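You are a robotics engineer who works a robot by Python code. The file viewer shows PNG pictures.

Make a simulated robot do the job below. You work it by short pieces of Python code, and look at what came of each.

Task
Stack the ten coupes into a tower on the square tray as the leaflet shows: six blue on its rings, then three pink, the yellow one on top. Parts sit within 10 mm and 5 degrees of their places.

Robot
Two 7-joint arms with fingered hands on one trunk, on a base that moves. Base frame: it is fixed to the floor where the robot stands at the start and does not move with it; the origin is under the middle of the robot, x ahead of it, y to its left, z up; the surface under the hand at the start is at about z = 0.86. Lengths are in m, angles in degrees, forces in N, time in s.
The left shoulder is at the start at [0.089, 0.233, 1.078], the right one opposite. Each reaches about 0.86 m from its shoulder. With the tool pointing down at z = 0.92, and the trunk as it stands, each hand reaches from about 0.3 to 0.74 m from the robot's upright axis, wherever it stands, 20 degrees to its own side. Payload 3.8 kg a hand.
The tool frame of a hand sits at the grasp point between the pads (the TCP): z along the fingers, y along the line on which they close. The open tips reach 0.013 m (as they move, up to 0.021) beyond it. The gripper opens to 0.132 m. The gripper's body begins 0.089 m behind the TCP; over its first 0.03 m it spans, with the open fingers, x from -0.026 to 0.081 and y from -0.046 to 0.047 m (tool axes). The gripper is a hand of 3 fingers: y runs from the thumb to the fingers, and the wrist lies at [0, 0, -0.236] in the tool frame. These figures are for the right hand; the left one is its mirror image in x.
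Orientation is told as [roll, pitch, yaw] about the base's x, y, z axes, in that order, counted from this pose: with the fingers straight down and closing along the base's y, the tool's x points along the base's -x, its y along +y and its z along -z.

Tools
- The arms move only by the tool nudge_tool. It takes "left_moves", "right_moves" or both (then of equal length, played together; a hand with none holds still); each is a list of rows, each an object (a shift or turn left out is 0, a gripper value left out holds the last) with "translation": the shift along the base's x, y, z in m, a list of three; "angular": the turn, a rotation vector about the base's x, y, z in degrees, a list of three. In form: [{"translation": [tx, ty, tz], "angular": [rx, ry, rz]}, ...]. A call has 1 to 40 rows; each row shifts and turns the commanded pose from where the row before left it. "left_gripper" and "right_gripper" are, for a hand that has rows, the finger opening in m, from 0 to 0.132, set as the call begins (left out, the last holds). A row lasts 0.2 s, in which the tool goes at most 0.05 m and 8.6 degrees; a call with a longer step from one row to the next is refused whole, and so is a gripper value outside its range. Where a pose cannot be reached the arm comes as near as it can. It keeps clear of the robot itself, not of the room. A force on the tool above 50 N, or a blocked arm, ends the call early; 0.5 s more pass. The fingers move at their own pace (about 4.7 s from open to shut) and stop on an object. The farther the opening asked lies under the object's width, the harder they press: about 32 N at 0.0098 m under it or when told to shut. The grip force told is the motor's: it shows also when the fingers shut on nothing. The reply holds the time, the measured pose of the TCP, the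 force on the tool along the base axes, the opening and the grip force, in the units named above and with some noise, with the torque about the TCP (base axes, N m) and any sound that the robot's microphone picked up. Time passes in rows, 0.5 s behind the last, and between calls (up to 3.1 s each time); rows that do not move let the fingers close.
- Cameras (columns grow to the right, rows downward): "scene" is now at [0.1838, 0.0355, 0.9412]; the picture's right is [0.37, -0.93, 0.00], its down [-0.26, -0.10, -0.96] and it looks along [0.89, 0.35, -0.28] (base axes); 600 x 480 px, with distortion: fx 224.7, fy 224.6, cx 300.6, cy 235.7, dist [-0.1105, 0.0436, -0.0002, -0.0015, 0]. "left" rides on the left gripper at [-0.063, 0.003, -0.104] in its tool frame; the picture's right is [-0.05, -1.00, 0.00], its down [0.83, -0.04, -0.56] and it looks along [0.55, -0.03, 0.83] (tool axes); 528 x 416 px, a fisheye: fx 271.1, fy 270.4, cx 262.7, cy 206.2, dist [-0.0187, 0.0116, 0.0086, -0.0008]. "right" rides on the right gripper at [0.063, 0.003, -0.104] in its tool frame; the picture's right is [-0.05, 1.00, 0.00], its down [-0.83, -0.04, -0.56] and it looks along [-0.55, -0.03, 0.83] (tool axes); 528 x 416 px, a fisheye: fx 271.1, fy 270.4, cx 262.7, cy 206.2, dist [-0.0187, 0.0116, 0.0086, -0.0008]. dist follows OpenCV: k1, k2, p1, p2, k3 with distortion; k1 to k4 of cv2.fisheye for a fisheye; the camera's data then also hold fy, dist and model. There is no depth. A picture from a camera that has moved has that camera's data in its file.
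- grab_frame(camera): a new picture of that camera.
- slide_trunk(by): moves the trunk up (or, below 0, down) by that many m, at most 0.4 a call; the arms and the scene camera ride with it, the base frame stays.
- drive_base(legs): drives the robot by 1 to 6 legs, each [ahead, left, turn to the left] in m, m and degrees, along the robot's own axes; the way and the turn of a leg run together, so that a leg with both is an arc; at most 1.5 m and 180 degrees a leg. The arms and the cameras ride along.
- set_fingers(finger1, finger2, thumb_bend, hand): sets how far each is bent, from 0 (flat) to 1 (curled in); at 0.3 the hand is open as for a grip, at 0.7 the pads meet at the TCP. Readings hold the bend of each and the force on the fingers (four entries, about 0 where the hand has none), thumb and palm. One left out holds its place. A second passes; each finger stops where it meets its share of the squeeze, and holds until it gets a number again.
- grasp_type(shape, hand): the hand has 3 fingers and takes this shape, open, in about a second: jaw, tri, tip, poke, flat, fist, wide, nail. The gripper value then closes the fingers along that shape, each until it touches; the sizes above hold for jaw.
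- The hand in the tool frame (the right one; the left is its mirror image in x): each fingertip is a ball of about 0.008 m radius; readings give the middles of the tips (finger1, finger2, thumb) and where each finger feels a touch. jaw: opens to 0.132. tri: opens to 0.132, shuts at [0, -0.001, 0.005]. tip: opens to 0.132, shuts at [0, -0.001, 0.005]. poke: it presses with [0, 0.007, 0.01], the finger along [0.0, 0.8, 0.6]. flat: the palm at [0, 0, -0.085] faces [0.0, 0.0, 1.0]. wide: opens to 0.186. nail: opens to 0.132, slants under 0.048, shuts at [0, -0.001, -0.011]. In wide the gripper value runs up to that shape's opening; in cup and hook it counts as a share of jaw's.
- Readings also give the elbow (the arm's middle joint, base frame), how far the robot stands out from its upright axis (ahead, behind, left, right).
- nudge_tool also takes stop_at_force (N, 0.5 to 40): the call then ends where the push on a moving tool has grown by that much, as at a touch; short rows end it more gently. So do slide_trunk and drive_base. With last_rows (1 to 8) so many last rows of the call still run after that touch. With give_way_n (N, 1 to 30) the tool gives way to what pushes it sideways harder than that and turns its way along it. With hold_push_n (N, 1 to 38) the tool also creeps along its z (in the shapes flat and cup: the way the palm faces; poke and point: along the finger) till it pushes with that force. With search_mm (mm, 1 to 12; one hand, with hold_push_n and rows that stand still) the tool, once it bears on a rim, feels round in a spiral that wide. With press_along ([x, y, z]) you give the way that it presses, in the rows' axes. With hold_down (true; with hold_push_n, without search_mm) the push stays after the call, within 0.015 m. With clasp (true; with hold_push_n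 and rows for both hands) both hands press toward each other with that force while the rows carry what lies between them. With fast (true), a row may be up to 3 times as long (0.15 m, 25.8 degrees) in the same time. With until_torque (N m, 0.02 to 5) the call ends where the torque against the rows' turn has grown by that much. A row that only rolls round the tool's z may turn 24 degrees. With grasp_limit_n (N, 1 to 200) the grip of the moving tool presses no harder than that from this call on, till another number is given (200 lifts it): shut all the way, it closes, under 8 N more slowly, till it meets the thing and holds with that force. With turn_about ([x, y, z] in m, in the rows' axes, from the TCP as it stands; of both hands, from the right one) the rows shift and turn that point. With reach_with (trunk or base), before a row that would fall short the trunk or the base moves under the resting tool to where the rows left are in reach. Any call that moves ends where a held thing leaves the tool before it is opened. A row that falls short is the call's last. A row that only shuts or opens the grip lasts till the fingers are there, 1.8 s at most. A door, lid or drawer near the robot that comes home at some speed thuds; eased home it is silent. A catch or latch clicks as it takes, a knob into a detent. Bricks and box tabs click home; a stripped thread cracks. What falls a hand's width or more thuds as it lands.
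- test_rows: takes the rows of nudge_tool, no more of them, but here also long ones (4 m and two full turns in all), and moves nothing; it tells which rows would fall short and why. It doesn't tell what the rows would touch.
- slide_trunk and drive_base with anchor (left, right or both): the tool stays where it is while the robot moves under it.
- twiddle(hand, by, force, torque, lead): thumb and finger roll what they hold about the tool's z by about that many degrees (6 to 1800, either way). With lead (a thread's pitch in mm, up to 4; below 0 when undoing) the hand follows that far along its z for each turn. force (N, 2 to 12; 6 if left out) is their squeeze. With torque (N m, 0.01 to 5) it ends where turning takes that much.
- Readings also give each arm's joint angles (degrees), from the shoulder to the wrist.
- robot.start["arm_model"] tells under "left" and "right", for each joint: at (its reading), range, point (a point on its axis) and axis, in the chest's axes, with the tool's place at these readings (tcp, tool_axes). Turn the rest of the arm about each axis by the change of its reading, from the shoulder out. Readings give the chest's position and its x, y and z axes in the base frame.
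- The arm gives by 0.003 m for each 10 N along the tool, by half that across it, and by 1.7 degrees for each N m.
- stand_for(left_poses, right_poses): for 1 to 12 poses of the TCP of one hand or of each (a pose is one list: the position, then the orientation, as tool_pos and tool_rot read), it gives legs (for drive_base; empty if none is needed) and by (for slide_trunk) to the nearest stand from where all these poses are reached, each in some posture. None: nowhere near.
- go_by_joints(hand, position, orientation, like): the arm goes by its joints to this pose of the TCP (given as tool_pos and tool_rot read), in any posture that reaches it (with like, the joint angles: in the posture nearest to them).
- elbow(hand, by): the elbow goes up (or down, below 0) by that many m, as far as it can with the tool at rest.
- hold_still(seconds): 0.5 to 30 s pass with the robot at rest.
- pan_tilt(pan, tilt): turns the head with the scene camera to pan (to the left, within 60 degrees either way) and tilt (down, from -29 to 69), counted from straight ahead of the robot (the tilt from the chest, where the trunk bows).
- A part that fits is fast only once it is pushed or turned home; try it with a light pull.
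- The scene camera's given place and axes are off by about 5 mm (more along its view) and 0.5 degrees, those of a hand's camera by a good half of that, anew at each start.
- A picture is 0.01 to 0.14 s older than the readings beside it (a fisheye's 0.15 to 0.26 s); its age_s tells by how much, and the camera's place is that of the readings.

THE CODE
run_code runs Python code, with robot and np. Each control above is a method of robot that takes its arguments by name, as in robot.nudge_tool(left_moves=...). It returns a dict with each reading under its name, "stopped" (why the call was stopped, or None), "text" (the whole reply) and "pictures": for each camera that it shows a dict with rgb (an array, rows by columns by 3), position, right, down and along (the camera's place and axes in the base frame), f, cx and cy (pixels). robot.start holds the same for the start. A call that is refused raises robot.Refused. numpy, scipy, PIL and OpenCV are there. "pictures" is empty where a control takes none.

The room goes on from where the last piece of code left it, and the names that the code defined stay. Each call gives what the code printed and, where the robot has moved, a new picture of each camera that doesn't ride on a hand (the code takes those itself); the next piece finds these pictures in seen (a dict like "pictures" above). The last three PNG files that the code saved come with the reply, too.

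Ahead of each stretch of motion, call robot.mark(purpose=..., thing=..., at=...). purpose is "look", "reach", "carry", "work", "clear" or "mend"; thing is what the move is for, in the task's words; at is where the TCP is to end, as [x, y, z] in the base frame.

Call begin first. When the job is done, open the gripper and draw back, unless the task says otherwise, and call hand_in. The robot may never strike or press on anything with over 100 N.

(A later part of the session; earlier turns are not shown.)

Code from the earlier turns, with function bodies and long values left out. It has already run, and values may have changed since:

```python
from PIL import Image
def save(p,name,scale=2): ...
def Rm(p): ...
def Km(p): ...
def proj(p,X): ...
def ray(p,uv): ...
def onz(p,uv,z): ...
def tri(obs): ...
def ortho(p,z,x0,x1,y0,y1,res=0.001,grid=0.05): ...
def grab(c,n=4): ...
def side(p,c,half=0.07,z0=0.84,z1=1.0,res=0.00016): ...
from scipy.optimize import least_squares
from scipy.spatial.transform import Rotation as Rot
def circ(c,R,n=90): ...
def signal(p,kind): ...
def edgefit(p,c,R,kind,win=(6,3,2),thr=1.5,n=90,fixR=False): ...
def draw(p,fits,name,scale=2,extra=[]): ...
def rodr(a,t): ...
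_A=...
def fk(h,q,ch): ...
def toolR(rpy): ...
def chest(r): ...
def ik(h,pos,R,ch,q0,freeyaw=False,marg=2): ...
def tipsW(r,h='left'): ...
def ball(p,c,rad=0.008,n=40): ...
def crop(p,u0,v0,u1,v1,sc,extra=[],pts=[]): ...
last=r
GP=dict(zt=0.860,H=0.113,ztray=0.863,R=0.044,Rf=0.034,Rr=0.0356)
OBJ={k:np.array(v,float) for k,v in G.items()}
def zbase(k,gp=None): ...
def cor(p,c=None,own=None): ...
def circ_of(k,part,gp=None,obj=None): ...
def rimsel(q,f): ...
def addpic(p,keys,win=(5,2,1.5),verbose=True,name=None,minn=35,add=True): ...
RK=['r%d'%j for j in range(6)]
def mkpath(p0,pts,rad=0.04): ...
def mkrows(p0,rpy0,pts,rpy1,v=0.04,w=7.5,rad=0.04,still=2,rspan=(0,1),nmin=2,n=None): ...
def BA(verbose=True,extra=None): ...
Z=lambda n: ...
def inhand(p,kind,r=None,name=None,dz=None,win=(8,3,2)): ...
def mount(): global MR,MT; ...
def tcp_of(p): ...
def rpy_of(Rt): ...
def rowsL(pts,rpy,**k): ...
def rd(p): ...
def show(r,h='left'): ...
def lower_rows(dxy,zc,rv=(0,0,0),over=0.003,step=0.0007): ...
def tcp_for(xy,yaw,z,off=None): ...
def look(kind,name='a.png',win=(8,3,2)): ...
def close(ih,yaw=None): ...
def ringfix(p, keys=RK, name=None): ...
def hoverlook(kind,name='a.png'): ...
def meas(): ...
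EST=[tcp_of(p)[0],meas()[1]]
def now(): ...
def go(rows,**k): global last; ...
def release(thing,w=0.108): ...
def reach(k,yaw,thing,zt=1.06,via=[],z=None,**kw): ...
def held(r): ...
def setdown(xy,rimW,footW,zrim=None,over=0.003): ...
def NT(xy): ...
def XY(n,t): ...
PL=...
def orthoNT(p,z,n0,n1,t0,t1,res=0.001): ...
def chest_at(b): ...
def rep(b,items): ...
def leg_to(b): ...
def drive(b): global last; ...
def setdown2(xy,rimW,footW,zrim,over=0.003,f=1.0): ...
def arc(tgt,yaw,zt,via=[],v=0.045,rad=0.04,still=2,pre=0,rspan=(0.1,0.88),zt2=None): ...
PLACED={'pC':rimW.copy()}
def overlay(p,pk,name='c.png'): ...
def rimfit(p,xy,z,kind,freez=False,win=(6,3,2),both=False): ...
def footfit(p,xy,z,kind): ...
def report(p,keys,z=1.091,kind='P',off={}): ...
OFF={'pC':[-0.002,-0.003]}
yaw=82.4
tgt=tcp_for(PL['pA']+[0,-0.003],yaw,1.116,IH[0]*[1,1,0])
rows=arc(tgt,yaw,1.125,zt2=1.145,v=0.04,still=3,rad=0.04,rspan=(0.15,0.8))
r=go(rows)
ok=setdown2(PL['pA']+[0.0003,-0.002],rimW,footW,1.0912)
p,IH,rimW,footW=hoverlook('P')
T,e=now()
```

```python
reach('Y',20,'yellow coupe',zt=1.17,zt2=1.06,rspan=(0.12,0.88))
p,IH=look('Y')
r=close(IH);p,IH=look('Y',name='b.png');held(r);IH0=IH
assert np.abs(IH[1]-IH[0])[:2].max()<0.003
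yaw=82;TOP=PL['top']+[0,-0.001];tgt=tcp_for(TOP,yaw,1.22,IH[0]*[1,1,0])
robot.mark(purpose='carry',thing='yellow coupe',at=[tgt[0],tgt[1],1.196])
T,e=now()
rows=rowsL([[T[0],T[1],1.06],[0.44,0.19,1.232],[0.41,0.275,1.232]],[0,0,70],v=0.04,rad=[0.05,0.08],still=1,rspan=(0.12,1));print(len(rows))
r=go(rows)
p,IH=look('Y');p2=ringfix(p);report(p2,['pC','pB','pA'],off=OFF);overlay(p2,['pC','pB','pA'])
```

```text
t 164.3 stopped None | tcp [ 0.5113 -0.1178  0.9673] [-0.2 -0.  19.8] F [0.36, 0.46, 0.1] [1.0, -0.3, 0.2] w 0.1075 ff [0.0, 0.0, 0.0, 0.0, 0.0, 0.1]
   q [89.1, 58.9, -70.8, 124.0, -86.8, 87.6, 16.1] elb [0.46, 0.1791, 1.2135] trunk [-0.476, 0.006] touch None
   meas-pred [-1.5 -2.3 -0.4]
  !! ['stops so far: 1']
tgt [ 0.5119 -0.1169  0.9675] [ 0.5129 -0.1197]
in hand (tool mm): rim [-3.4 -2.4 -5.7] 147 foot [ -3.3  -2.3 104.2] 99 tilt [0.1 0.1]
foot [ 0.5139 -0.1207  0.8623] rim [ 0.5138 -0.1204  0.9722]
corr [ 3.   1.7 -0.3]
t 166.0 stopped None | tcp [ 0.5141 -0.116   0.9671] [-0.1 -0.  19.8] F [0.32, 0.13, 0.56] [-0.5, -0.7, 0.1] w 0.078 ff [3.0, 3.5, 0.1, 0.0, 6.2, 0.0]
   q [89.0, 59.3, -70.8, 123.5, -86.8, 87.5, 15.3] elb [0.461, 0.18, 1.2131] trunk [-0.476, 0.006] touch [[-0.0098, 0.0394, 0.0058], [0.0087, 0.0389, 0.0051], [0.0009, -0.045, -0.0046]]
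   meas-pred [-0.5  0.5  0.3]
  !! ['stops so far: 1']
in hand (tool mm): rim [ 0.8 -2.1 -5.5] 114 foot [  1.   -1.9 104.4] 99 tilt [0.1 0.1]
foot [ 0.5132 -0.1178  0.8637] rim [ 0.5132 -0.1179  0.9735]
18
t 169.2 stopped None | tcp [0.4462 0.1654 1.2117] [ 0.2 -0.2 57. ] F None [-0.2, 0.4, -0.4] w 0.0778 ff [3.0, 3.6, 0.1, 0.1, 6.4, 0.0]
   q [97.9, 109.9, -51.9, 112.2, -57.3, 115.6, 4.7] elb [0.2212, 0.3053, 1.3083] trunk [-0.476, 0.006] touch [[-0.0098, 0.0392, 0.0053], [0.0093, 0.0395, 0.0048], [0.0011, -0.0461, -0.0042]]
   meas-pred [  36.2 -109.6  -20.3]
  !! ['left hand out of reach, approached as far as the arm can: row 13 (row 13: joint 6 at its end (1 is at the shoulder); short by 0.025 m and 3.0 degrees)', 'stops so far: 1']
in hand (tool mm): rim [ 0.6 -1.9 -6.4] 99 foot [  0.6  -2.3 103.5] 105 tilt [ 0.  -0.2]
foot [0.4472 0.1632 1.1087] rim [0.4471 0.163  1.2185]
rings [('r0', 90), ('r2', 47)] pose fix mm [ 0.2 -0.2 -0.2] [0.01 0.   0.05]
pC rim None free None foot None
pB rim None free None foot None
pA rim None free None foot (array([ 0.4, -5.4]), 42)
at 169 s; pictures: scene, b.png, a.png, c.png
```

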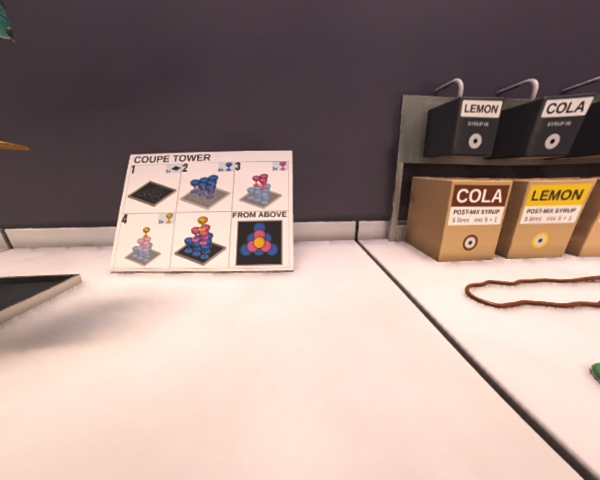

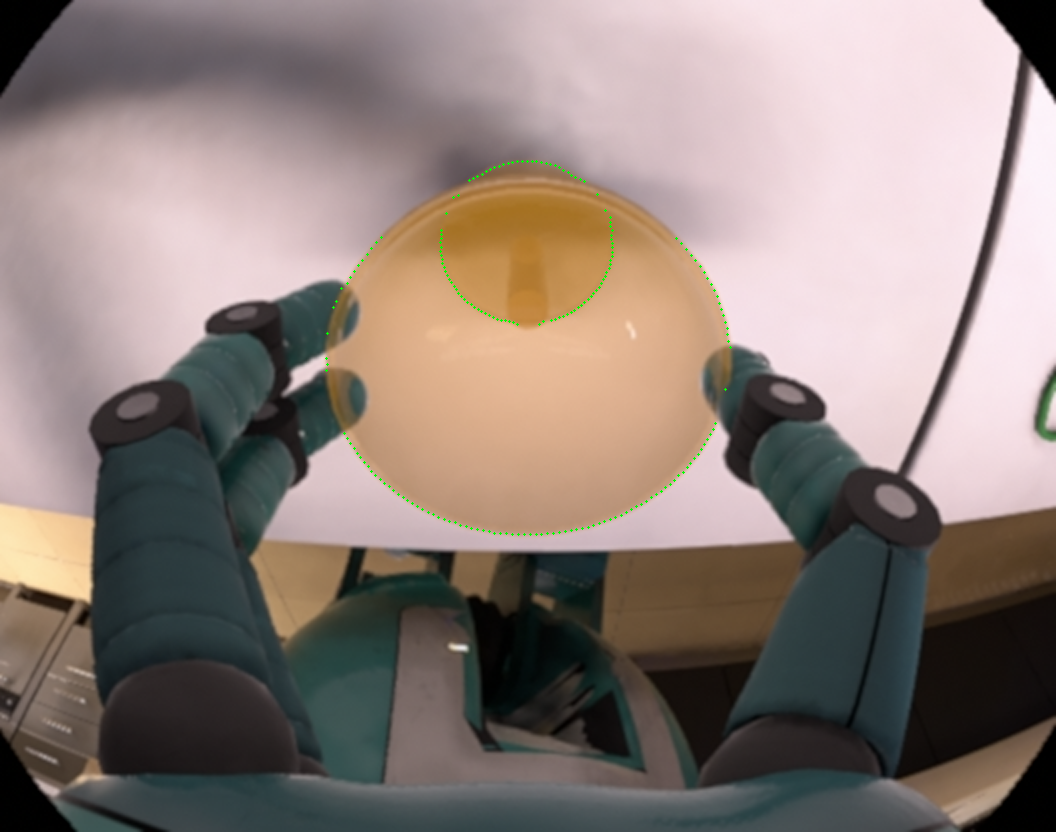

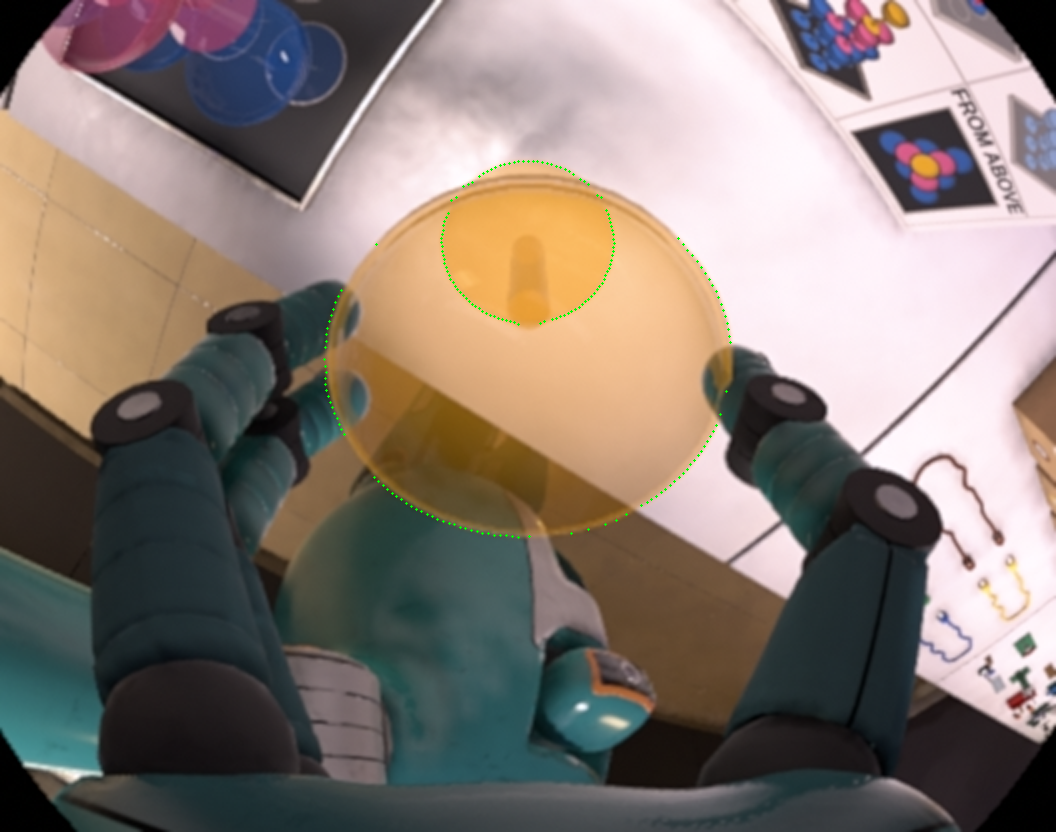

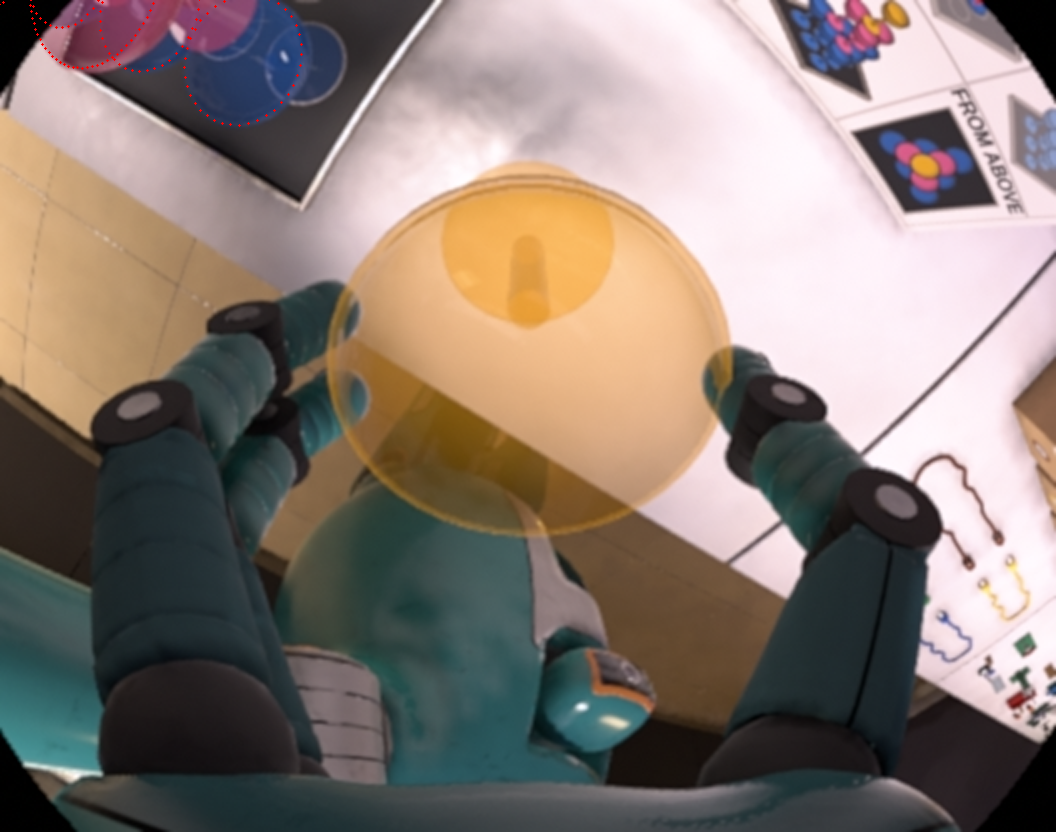

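```python
import re
def cmdpos():
    t=robot.test_rows(left_moves=Z(1));k=[a for a in t if 'fingertips' in a][0];return np.mean(np.array(t[k])-np.array(last['left_fingertips'])@toolR(now()[1]).T,0),t['text'].split('\n')[0]
print(cmdpos())
robot.mark(purpose='carry',thing='yellow coupe',at=[tgt[0],tgt[1],1.196])
r=robot.elbow(hand='left',by=0.08);last=r;EST[0],EST[1]=meas();show(r);held(r)
print(cmdpos())
rows=rowsL([[0.41,0.275,1.228]],[0,0,70],v=0.025,still=1);print(len(rows))
print(robot.test_rows(left_moves=rows+mkrows([0.41,0.275,1.228],[0,0,70],[[tgt[0],tgt[1],1.225]],[0,0,82],v=0.02))['text'])
```

```text
(array([0.4464, 0.1648, 1.2126]), 'every row is in reach')
t 169.7 stopped None | tcp [0.4463 0.1652 1.2117] [ 0.1 -0.3 56.9] F None [0.1, -0.2, -0.8] w 0.0778 ff [3.0, 3.6, 0.0, 0.0, 6.4, 0.0]
   q [97.9, 109.8, -51.9, 112.2, -57.3, 115.6, 4.7] elb [0.2212, 0.3053, 1.3083] trunk [-0.475, 0.006] touch [[-0.0101, 0.039, 0.0047], [0.0103, 0.0394, 0.0055], [0.0009, -0.0451, -0.0028]]
(array([0.4464, 0.1648, 1.2127]), 'every row is in reach')
9
every row is in reach
left fingertips at the last pose, as now bent (base frame): [[0.31, 0.462, 1.22], [0.306, 0.438, 1.22], [0.403, 0.437, 1.222]]
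at 170 s; pictures: scene
```

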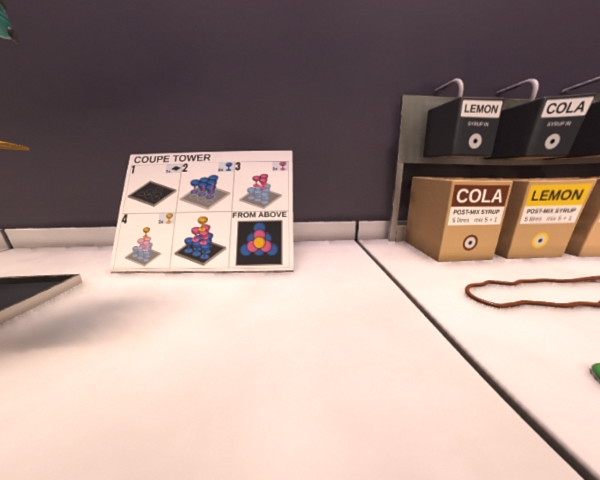

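```python
print([l for l in last['text'].split('\n') if not l.startswith(('left_','right_'))])
ch=chest(last);q0=np.array(last['left_joint angles'])
def ik_el(pos,R,ez,q0):
    rg=_A['left'][5].copy();rg[5]=[-140,140]
    def f(q):
        p,Rt,pts=fk('left',q,ch);return np.r_[(p-pos)*1000,Rot.from_matrix(Rt@R.T).as_rotvec()*200,(pts[3,2]-ez)*100]
    s=least_squares(f,np.clip(q0,rg[:,0]+.1,rg[:,1]-.1),bounds=(rg[:,0],rg[:,1]));return s.x,np.linalg.norm(s.fun[:6]),fk('left',s.x,ch)[2][3]
for pos,yw in((now()[0],57),([0.42,0.24,1.18],65),([tgt[0],tgt[1],1.195],82),([tgt[0],tgt[1],1.225],82)):
    print(pos);q=q0
    for ez in(1.30,1.32,1.34,1.36,1.38,1.40):
        q,e,el=ik_el(np.array(pos),toolR([0,0,yw]),ez,q);print('  ',ez,q.round(),round(e,1),el.round(3))
```

```text
['t: 169.7', 'left hand out of reach, approached as far as the arm can: row 1', 'trunk travel left (down, up): [-0.475, 0.006]', 'robot x, y, heading: [0.1496, -0.235, -2.3]', 'stands out: [0.353, 0.28, 0.613, 0.613]', 'chest position: [0.1366, -0.2304, 1.1794]', 'chest axes: [[0.9874, -0.0389, -0.1537], [0.0394, 0.9992, 0.0], [0.1536, -0.006, 0.9881]]', 'head pan, tilt: [21.5, 16.4]', 'stops so far: 1']
[0.4463 0.1652 1.2117]
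   1.3 [ 62. 109. -15. 110. -57. 117.   5.] 0.0 [0.228 0.307 1.3  ]
   1.32 [ 170.  110. -126.  112.  -61.  115.    4.] 0.2 [0.221 0.305 1.31 ]
   1.34 [ 170.  110. -126.  112.  -61.  115.    4.] 0.5 [0.221 0.305 1.311]
   1.36 [ 170.  110. -126.  112.  -61.  115.    4.] 0.8 [0.221 0.305 1.311]
   1.38 [ 170.  110. -126.  112.  -61.  115.    4.] 1.1 [0.221 0.304 1.312]
   1.4 [ 170.  110. -126.  112.  -61.  115.    4.] 1.4 [0.221 0.304 1.312]
[0.42, 0.24, 1.18]
   1.3 [100. 123. -65. 112. -62. 110.  -5.] 0.0 [0.153 0.308 1.3  ]
   1.32 [ 83. 126. -52. 111. -59. 106.  -8.] 0.0 [0.143 0.298 1.32 ]
   1.34 [ 70. 129. -43. 111. -56. 102. -11.] 0.0 [0.135 0.287 1.34 ]
   1.36 [ 61. 132. -38. 110. -53.  97. -14.] 0.0 [0.128 0.273 1.36 ]
   1.38 [ 53. 136. -35. 110. -50.  93. -17.] 0.0 [0.124 0.257 1.38 ]
   1.4 [ 47. 141. -34. 109. -46.  89. -21.] 0.0 [0.121 0.239 1.4  ]
[np.float64(0.35236183756463624), np.float64(0.44470713604307405), 1.195]
   1.3 [ 95. 129. -71.  76. -78. 115. -34.] 0.0 [0.124 0.303 1.3  ]
   1.32 [ 82. 130. -65.  75. -71. 110. -35.] 0.0 [0.119 0.294 1.32 ]
   1.34 [ 70. 132. -61.  75. -65. 105. -37.] 0.0 [0.118 0.283 1.34 ]
   1.36 [ 59. 135. -58.  74. -58. 101. -40.] 0.0 [0.12  0.271 1.36 ]
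   1.38 [ 49. 138. -56.  74. -52.  96. -43.] 0.0 [0.125 0.257 1.38 ]
   1.4 [ 39. 141. -56.  74. -44.  92. -47.] 0.0 [0.135 0.242 1.4  ]
[np.float64(0.35236183756463624), np.float64(0.44470713604307405), 1.225]
   1.3 [ 98. 125. -66.  71. -82. 122. -35.] 0.0 [0.142 0.306 1.3  ]
   1.32 [ 82. 127. -58.  70. -75. 117. -36.] 0.0 [0.134 0.297 1.32 ]
   1.34 [ 69. 130. -53.  69. -68. 112. -38.] 0.0 [0.13  0.286 1.34 ]
   1.36 [ 58. 133. -51.  69. -61. 107. -40.] 0.0 [0.129 0.273 1.36 ]
   1.38 [ 48. 136. -50.  69. -53. 102. -43.] 0.0 [0.132 0.259 1.38 ]
   1.4 [ 38. 140. -51.  68. -45.  98. -48.] 0.0 [0.14  0.243 1.4  ]
at 170 s; pictures: none, as the robot has not moved
```

```python
r=go(rowsL([[0.392,0.262,1.19]],[0,0,68],v=0.025,still=0))
assert np.linalg.norm(now()[0]-[0.392,0.262,1.19])<0.005
r=robot.elbow(hand='left',by=float(1.375-last['left_elbow'][2]));last=r;EST[0],EST[1]=meas();show(r);held(r)
print([l for l in last['text'].split('\n') if not l.startswith(('left_','right_'))])
print(cmdpos())
p,IH=look('Y');p2=ringfix(p);report(p2,['pC','pB','pA'],off=OFF);overlay(p2,['pC','pB','pA'])
```

```text
t 171.7 stopped None | tcp [0.3919 0.2618 1.1908] [-0.1 -0.  67.9] F None [-0.4, 0.4, -0.8] w 0.0778 ff [3.0, 3.5, 0.0, 0.0, 6.4, 0.0]
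   q [82.4, 131.5, -52.6, 109.9, -57.6, 107.0, -11.6] elb [0.1144, 0.2878, 1.3287] trunk [-0.475, 0.006] touch [[-0.01, 0.0393, 0.0052], [0.0108, 0.0389, 0.0055], [0.0021, -0.045, -0.0038]]
   meas-pred [-0.2 -0.6  2.1]
  !! ['stops so far: 1']
t 173.0 stopped None | tcp [0.3922 0.2623 1.1913] [-0.1 -0.  67.8] F None [-0.3, -0.2, -1.4] w 0.0778 ff [3.0, 3.5, 0.1, 0.0, 6.4, 0.1]
   q [63.5, 138.0, -43.7, 109.0, -51.5, 98.1, -18.0] elb [0.098, 0.2616, 1.3677] trunk [-0.475, 0.006] touch [[-0.0099, 0.0397, 0.0051], [0.0098, 0.0391, 0.0054], [0.0008, -0.0449, -0.0039]]
['t: 173.0', 'trunk travel left (down, up): [-0.475, 0.006]', 'robot x, y, heading: [0.1496, -0.235, -2.3]', 'stands out: [0.315, 0.28, 0.589, 0.613]', 'chest position: [0.1363, -0.2302, 1.1798]', 'chest axes: [[0.9877, -0.0389, -0.1516], [0.0394, 0.9992, -0.0002], [0.1515, -0.0058, 0.9884]]', 'head pan, tilt: [21.5, 16.4]', 'stops so far: 1']
(array([0.3921, 0.2617, 1.1907]), 'every row is in reach')
in hand (tool mm): rim [ 0.4 -2.  -6.2] 88 foot [  0.6  -2.2 103.7] 105 tilt [ 0.1 -0.1]
foot [0.3934 0.2615 1.0871] rim [0.3931 0.2618 1.1969]
rings [('r0', 86), ('r2', 41)] pose fix mm [-1.4 -0.9 -0.7] [-0.01 -0.05  0.07]
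pC rim None free None foot None
pB rim None free None foot None
pA rim (array([-0.6, -3.9]), 32) free [-0.5 -4.   0.1] foot (array([ 0. , -4.1]), 55)
at 173 s; pictures: scene, a.png, c.png
```

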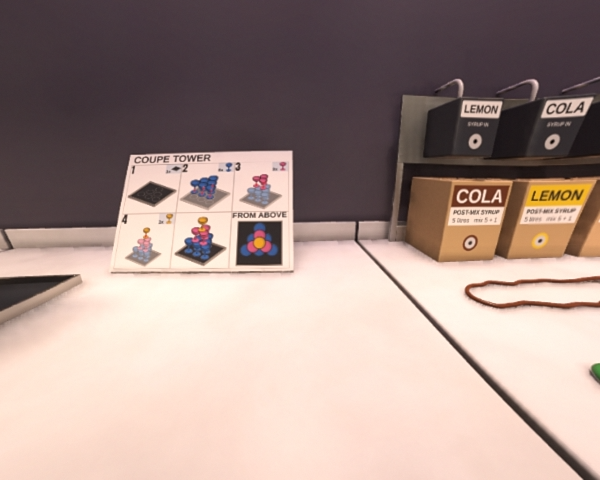

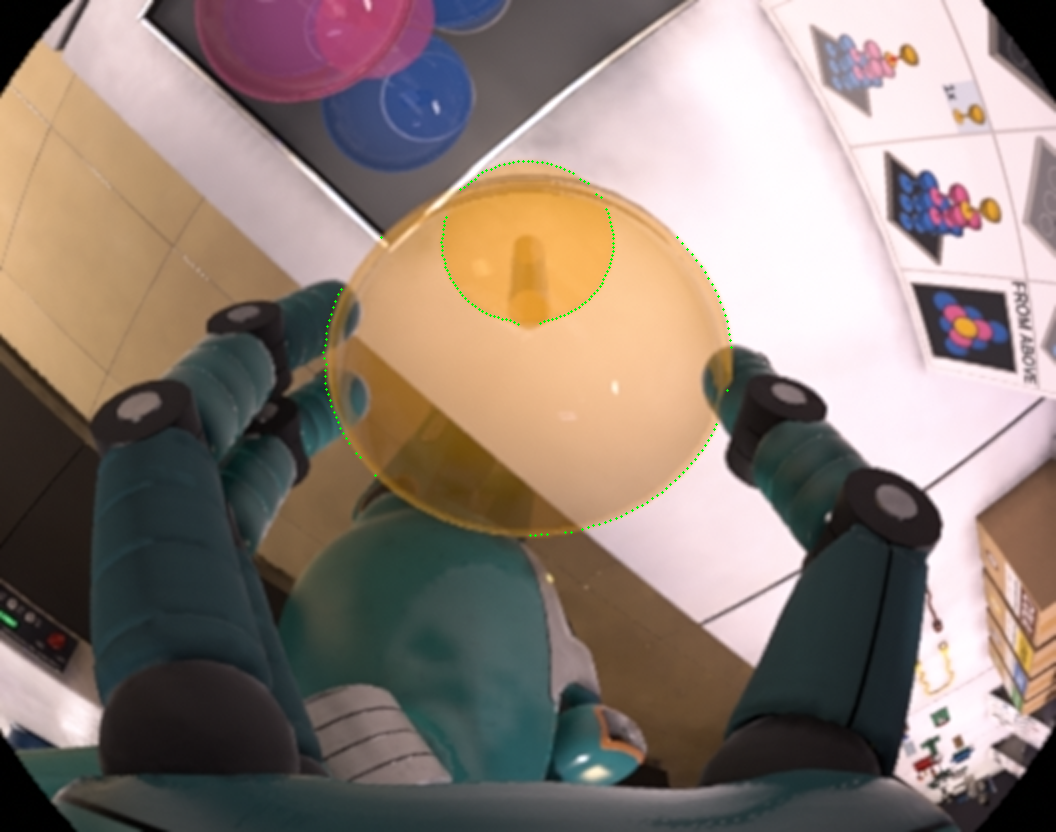

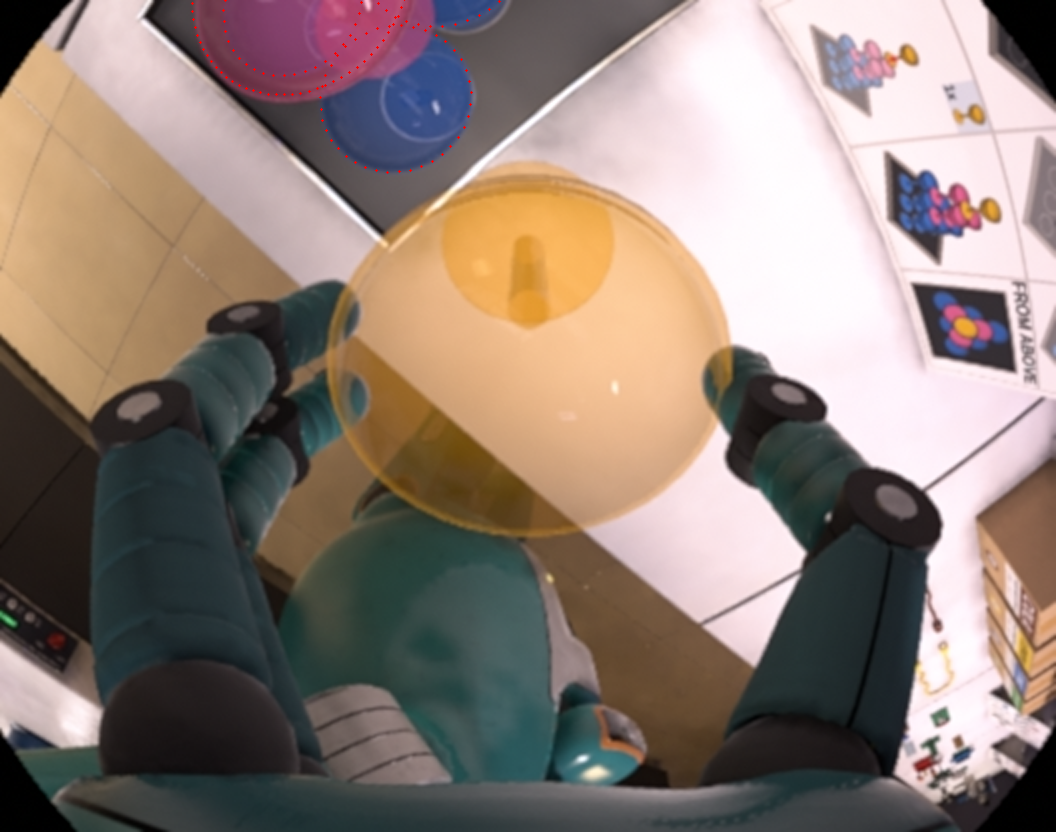

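```python
TOP=PL['top']+[-0.0003,-0.0012];tgt=tcp_for(TOP,82,1.218,IH[0]*[1,1,0])
rows=rowsL([[0.388,0.28,1.224],[0.36,0.41,1.224],tgt],[0,0,82],v=0.025,rad=0.02,still=3,rspan=(0.1,0.8));print(len(rows))
r=go(rows)
p=grab('left');IH=inhand(p,'Y',rd(p),name='a.png');T,Rt=tcp_of(p);print('raw',T,T+Rt@IH[0],T+Rt@IH[1],TOP)
report(p,['pC','pB','pA'],off=OFF)
try:
    p2=ringfix(p);T,Rt=tcp_of(p2);print('fix',T,T+Rt@IH[0],T+Rt@IH[1]);report(p2,['pC','pB','pA'],off=OFF)
except Exception as ex: print(ex);p2=p
overlay(p2,['pC','pB','pA'])
```

```text
15
t 176.0 stopped None | tcp [0.3523 0.4434 1.2176] [-0.1  0.1 82.4] F [0.02, 0.17, -0.29] [0.5, -1.4, -0.3] w 0.0778 ff [3.1, 3.4, 0.0, 0.0, 6.4, 0.0]
   q [58.9, 133.5, -52.9, 70.9, -60.4, 105.8, -39.3] elb [0.1283, 0.2724, 1.3572] trunk [-0.475, 0.006] touch [[-0.0099, 0.0385, 0.0047], [0.0105, 0.0394, 0.0049], [0.0011, -0.0443, -0.0046]]
   meas-pred [ 0.6 -1.9 -1. ]
  !! ['stops so far: 1']
in hand (tool mm): rim [ 0.1 -2.  -6.3] 99 foot [  0.5  -2.3 103.5] 103 tilt [ 0.2 -0.1]
raw [0.3532 0.4421 1.2175] [0.3552 0.4417 1.2238] [0.3557 0.441  1.1139] [0.354  0.4434]
pC rim (array([-0.7, -2.4]), 95) free [-0.1 -2.5  2.2] foot (array([-0.8, -2.8]), 72)
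pB rim (array([ 2. , -0.4]), 64) free [ 1.7 -0.5  1.5] foot (array([ 3. , -1.3]), 65)
pA rim (array([ 1.7, -4. ]), 103) free [ 1.7 -2.4  2.2] foot (array([ 1.9, -3.6]), 58)
rings [('r1', 42), ('r2', 41), ('r3', 72), ('r4', 65), ('r5', 75)] pose fix mm [-0.7  0.1 -1.4] [ 0.02 -0.2   0.02]
fix [0.3521 0.4422 1.2161] [0.3541 0.4419 1.2224] [0.3543 0.4412 1.1125]
pC rim (array([-1.9, -2.2]), 102) free [-1.5 -2.2  1.4] foot (array([-2.2, -2.4]), 72)
pB rim (array([ 0.3, -0.6]), 77) free [-0.1 -0.5  1.5] foot (array([ 1. , -1.1]), 62)
pA rim (array([ 0. , -2.7]), 112) free [ 0.  -1.8  1.4] foot (array([-0. , -2.7]), 56)
at 176 s; pictures: scene, a.png, c.png
```

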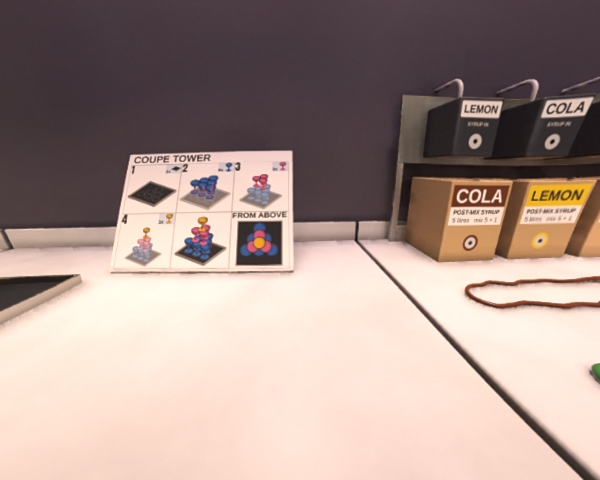

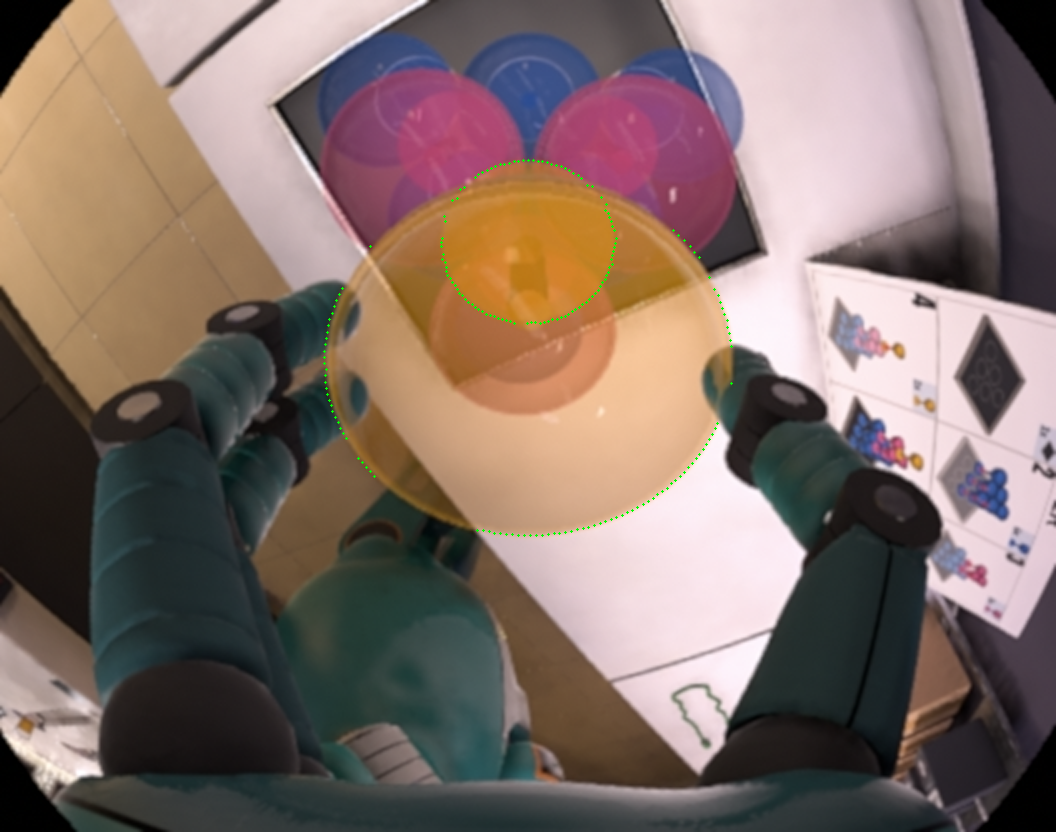

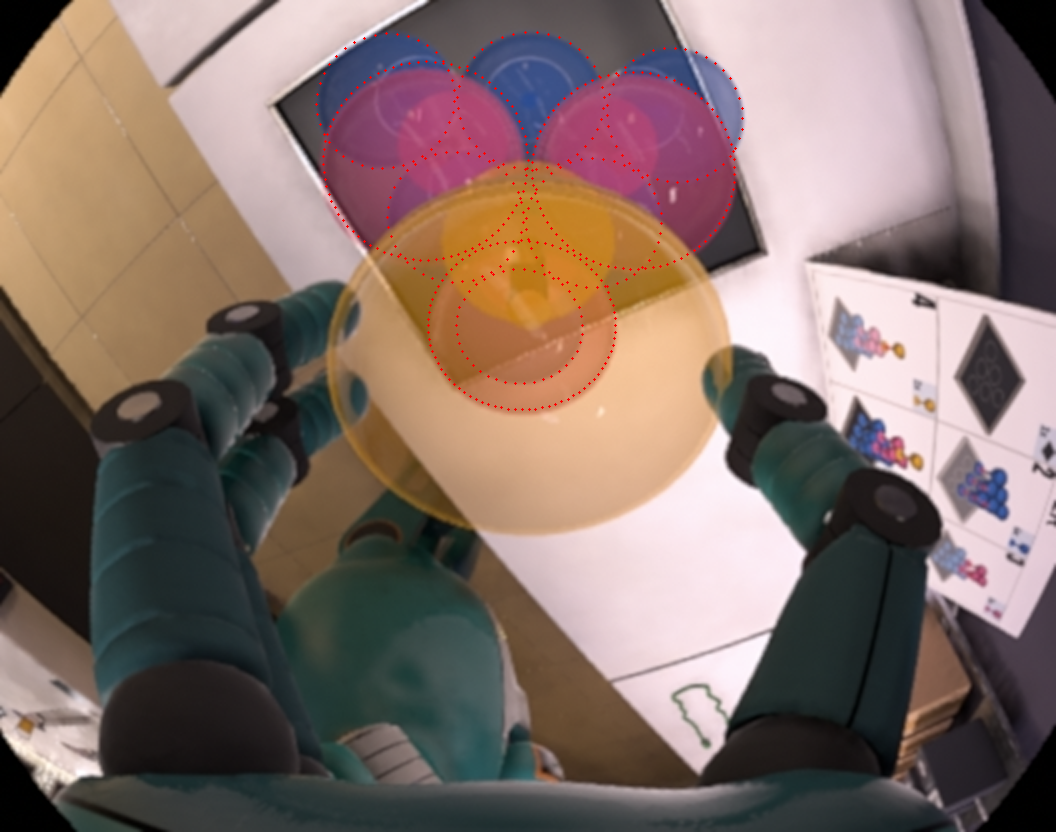

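```python
T,Rt=tcp_of(p2);rimW=T+Rt@IH[0];footW=T+Rt@IH[1]
ok=setdown2(TOP,rimW,footW,1.2038,f=0.9)
p,IH,rimW,footW=hoverlook('Y');print(TOP,ok)
report(p,['pC','pB','pA'],off=OFF);overlay(p,['pC','pB','pA'])
```

```text
d [-0.2  1.9] zc 1.199 rv [0. 0. 0.]
t 179.1 stopped stopped in row 13 (left hand): the force on the tool changed by as much as was asked; the commanded pose now lies on the row's line, as far along as the tool got | tcp [0.3514 0.4452 1.1975] [-0.1  0.1 82.3] F None [0.5, 0.2, 0.2] w 0.0777 ff [3.0, 3.5, 0.1, 0.0, 6.4, 0.1]
   q [60.1, 134.3, -57.3, 73.7, -59.4, 102.2, -39.3] elb [0.1212, 0.2722, 1.3585] trunk [-0.476, 0.006] touch [[-0.0103, 0.0383, 0.0048], [0.0102, 0.0392, 0.005], [0.0011, -0.0446, -0.0032]]
   meas-pred [-0.7 -0.1  1.5]
  !! ['stops so far: 1']
in hand (tool mm): rim [ 0.  -2.1 -6.4] 100 foot [  0.5  -2.4 103.5] 102 tilt [ 0.2 -0.1]
rings [('r3', 71), ('r4', 72), ('r5', 77)] pose fix mm [-0.7  0.1  0. ] [ 0.01 -0.06  0.02]
true tcp [0.3506 0.4445 1.1976] foot [0.3531 0.4435 1.0942] rim [0.3527 0.4442 1.204 ]
[0.354  0.4434] True
pC rim (array([-2.2, -2.1]), 115) free [-1.9 -2.   0.8] foot (array([-2.4, -2.2]), 71)
pB rim (array([-0.3, -0.4]), 75) free [-0.9 -0.3  1.4] foot (array([ 0.8, -1. ]), 52)
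pA rim (array([-0.5, -2.7]), 112) free [-0.5 -2.3  0.5] foot (array([-0.8, -2.6]), 34)
at 179 s; pictures: scene, a.png, c.png
```

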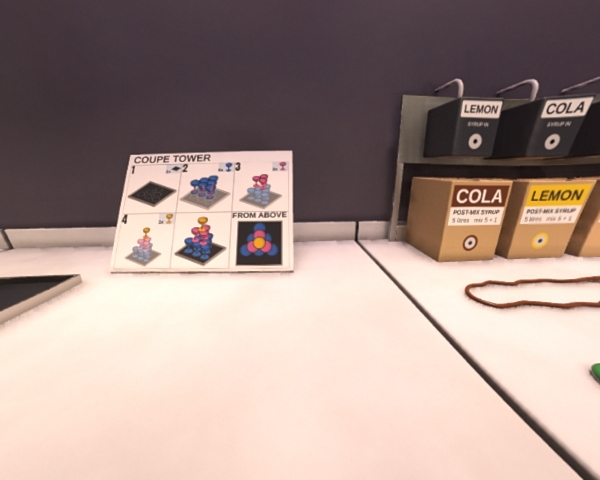

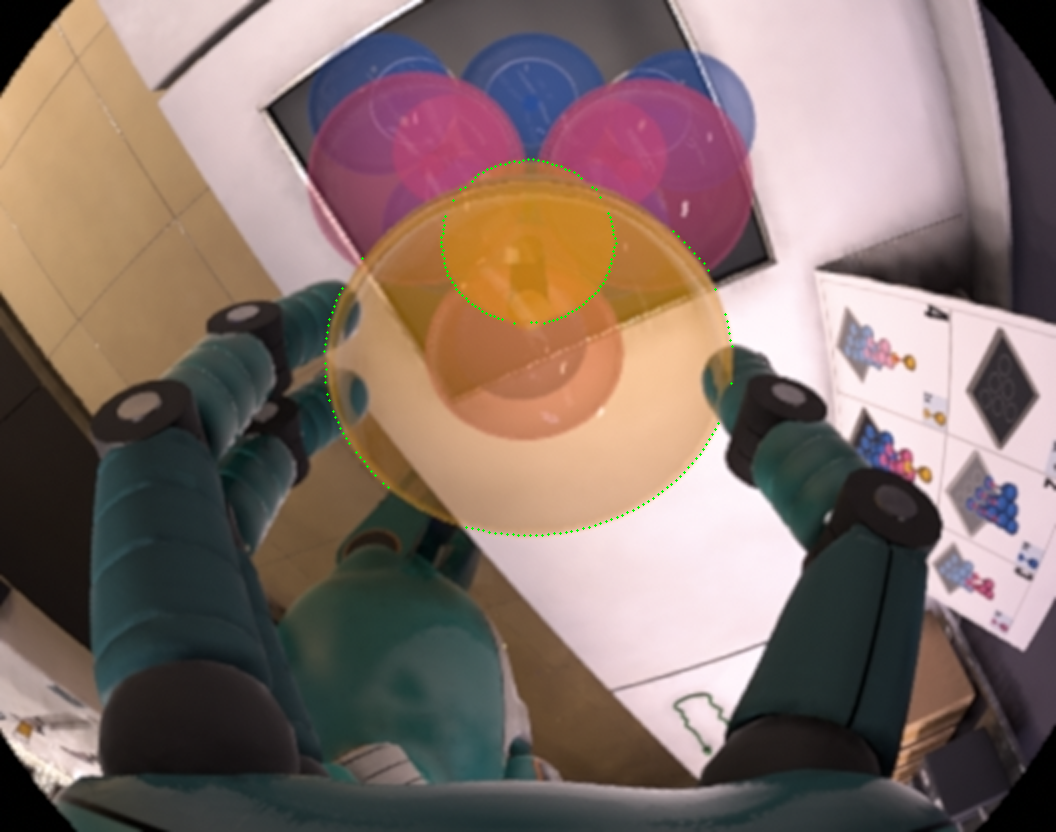

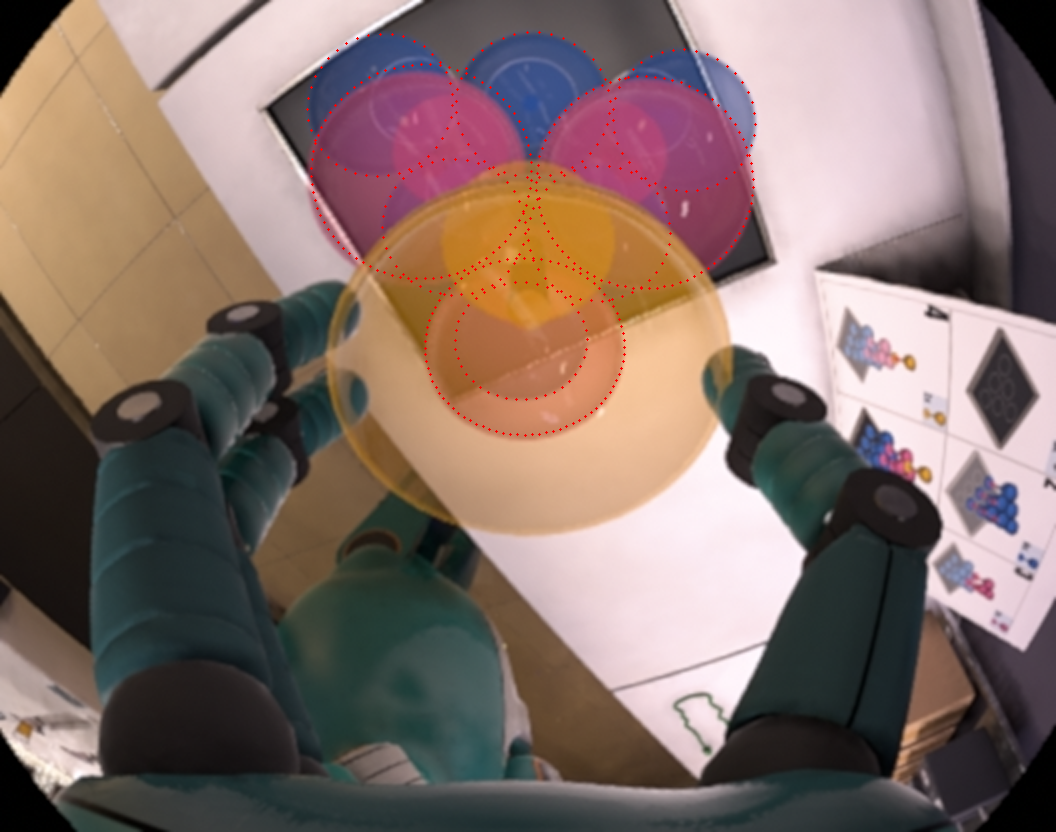

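```python
robot.mark(purpose='clear',thing='yellow coupe',at=[0.49,0.12,1.15])
r=go(Z(9),left_gripper=0.132)
assert r['left_gripper_width']>0.122 and max(r['left_finger forces'])<0.5
p,IH,rimW,footW=hoverlook('Y');print('yellow off (mm)',((rimW[:2]-PL['top'])*1e3).round(1),((footW[:2]-PL['top'])*1e3).round(1))
report(p,['pC','pB','pA'],off=OFF);Pfin=p
assert np.linalg.norm(rimW-np.r_[PL['top'],1.2038])<0.005
T,e=now();u=-np.array([np.cos(np.radians(e[2])),np.sin(np.radians(e[2]))])
rows=rowsL([[*(T[:2]+0.02*u),1.218],[*(T[:2]+0.13*u),1.218],[0.49,0.12,1.15]],[0,0,e[2]],v=0.03,rad=[0.015,0.04],still=1)
r=go(rows)
robot.mark(purpose='look',thing='the tower of coupes',at=now()[0].tolist())
r=robot.pan_tilt(pan=60,tilt=5)
r=robot.hold_still(seconds=1.0)
Sf=grab('scene');q=cor(Sf)
ex=[circ(np.r_[OBJ[k],0.979],GP['R'],40) for k in RK]+[circ(np.r_[PL[k],1.0915],GP['R'],40) for k in('pA','pB','pC')]+[circ(np.r_[PL['top'],1.204],GP['R'],40)]
uv=proj(q,np.vstack(ex+[circ(np.r_[PL['top'],0.86],0.2)]));u0,v0=np.maximum(uv.min(0)-15,0).astype(int);u1,v1=(uv.max(0)+15).astype(int)
Image.fromarray(crop(q,u0,v0,u1,v1,5)).save('b.png');Image.fromarray(crop(q,u0,v0,u1,v1,5,ex)).save('c.png')
```

```text
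t 182.2 stopped None | tcp [0.3514 0.4452 1.1975] [-0.1  0.1 82.3] F [0.05, -0.14, 0.01] [0.3, -0.2, -0.8] w 0.1315 ff [0.0, 0.0, 0.1, 0.0, 0.0, 0.1]
   q [60.1, 134.3, -57.3, 73.7, -59.4, 102.2, -39.3] elb [0.1212, 0.2722, 1.3585] trunk [-0.476, 0.006] touch None
   meas-pred [ 0.   0.  -0.1]
  !! ['stops so far: 1']
in hand (tool mm): rim [ 0.1 -2.  -6.5] 99 foot [  0.4  -2.3 103.3] 100 tilt [ 0.2 -0.1]
rings [('r3', 73), ('r4', 70), ('r5', 77)] pose fix mm [-0.7 -0.  -0. ] [ 0.01 -0.07  0.03]
true tcp [0.3507 0.4445 1.1974] foot [0.3531 0.4435 1.0941] rim [0.3526 0.4442 1.2039]
yellow off (mm) [-1.7 -0.5] [-1.2 -1.1]
pC rim (array([-2.2, -2.1]), 112) free [-1.8 -2.1  1. ] foot (array([-2.5, -2.3]), 70)
pB rim (array([-0.5, -0.3]), 74) free [-0.7 -0.3  0.9] foot (array([ 0.4, -1.1]), 55)
pA rim (array([-0.5, -2.7]), 110) free [-0.5 -2.1  0.7] foot (array([-0.5, -2.7]), 41)
t 186.3 stopped None | tcp [0.4905 0.1197 1.1503] [ 0.1  0.  82.3] F None [-0.6, 0.2, 0.0] w 0.1315 ff [0.1, 0.0, 0.0, 0.1, 0.0, 0.1]
   q [5.6, 129.9, 16.8, 110.5, -48.8, 86.3, 22.6] elb [0.2232, 0.2505, 1.3871] trunk [-0.476, 0.006] touch None
   meas-pred [ 1.3 -0.8  0.6]
  !! ['stops so far: 1']
at 189 s; pictures: scene, a.png, b.png, c.png
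```

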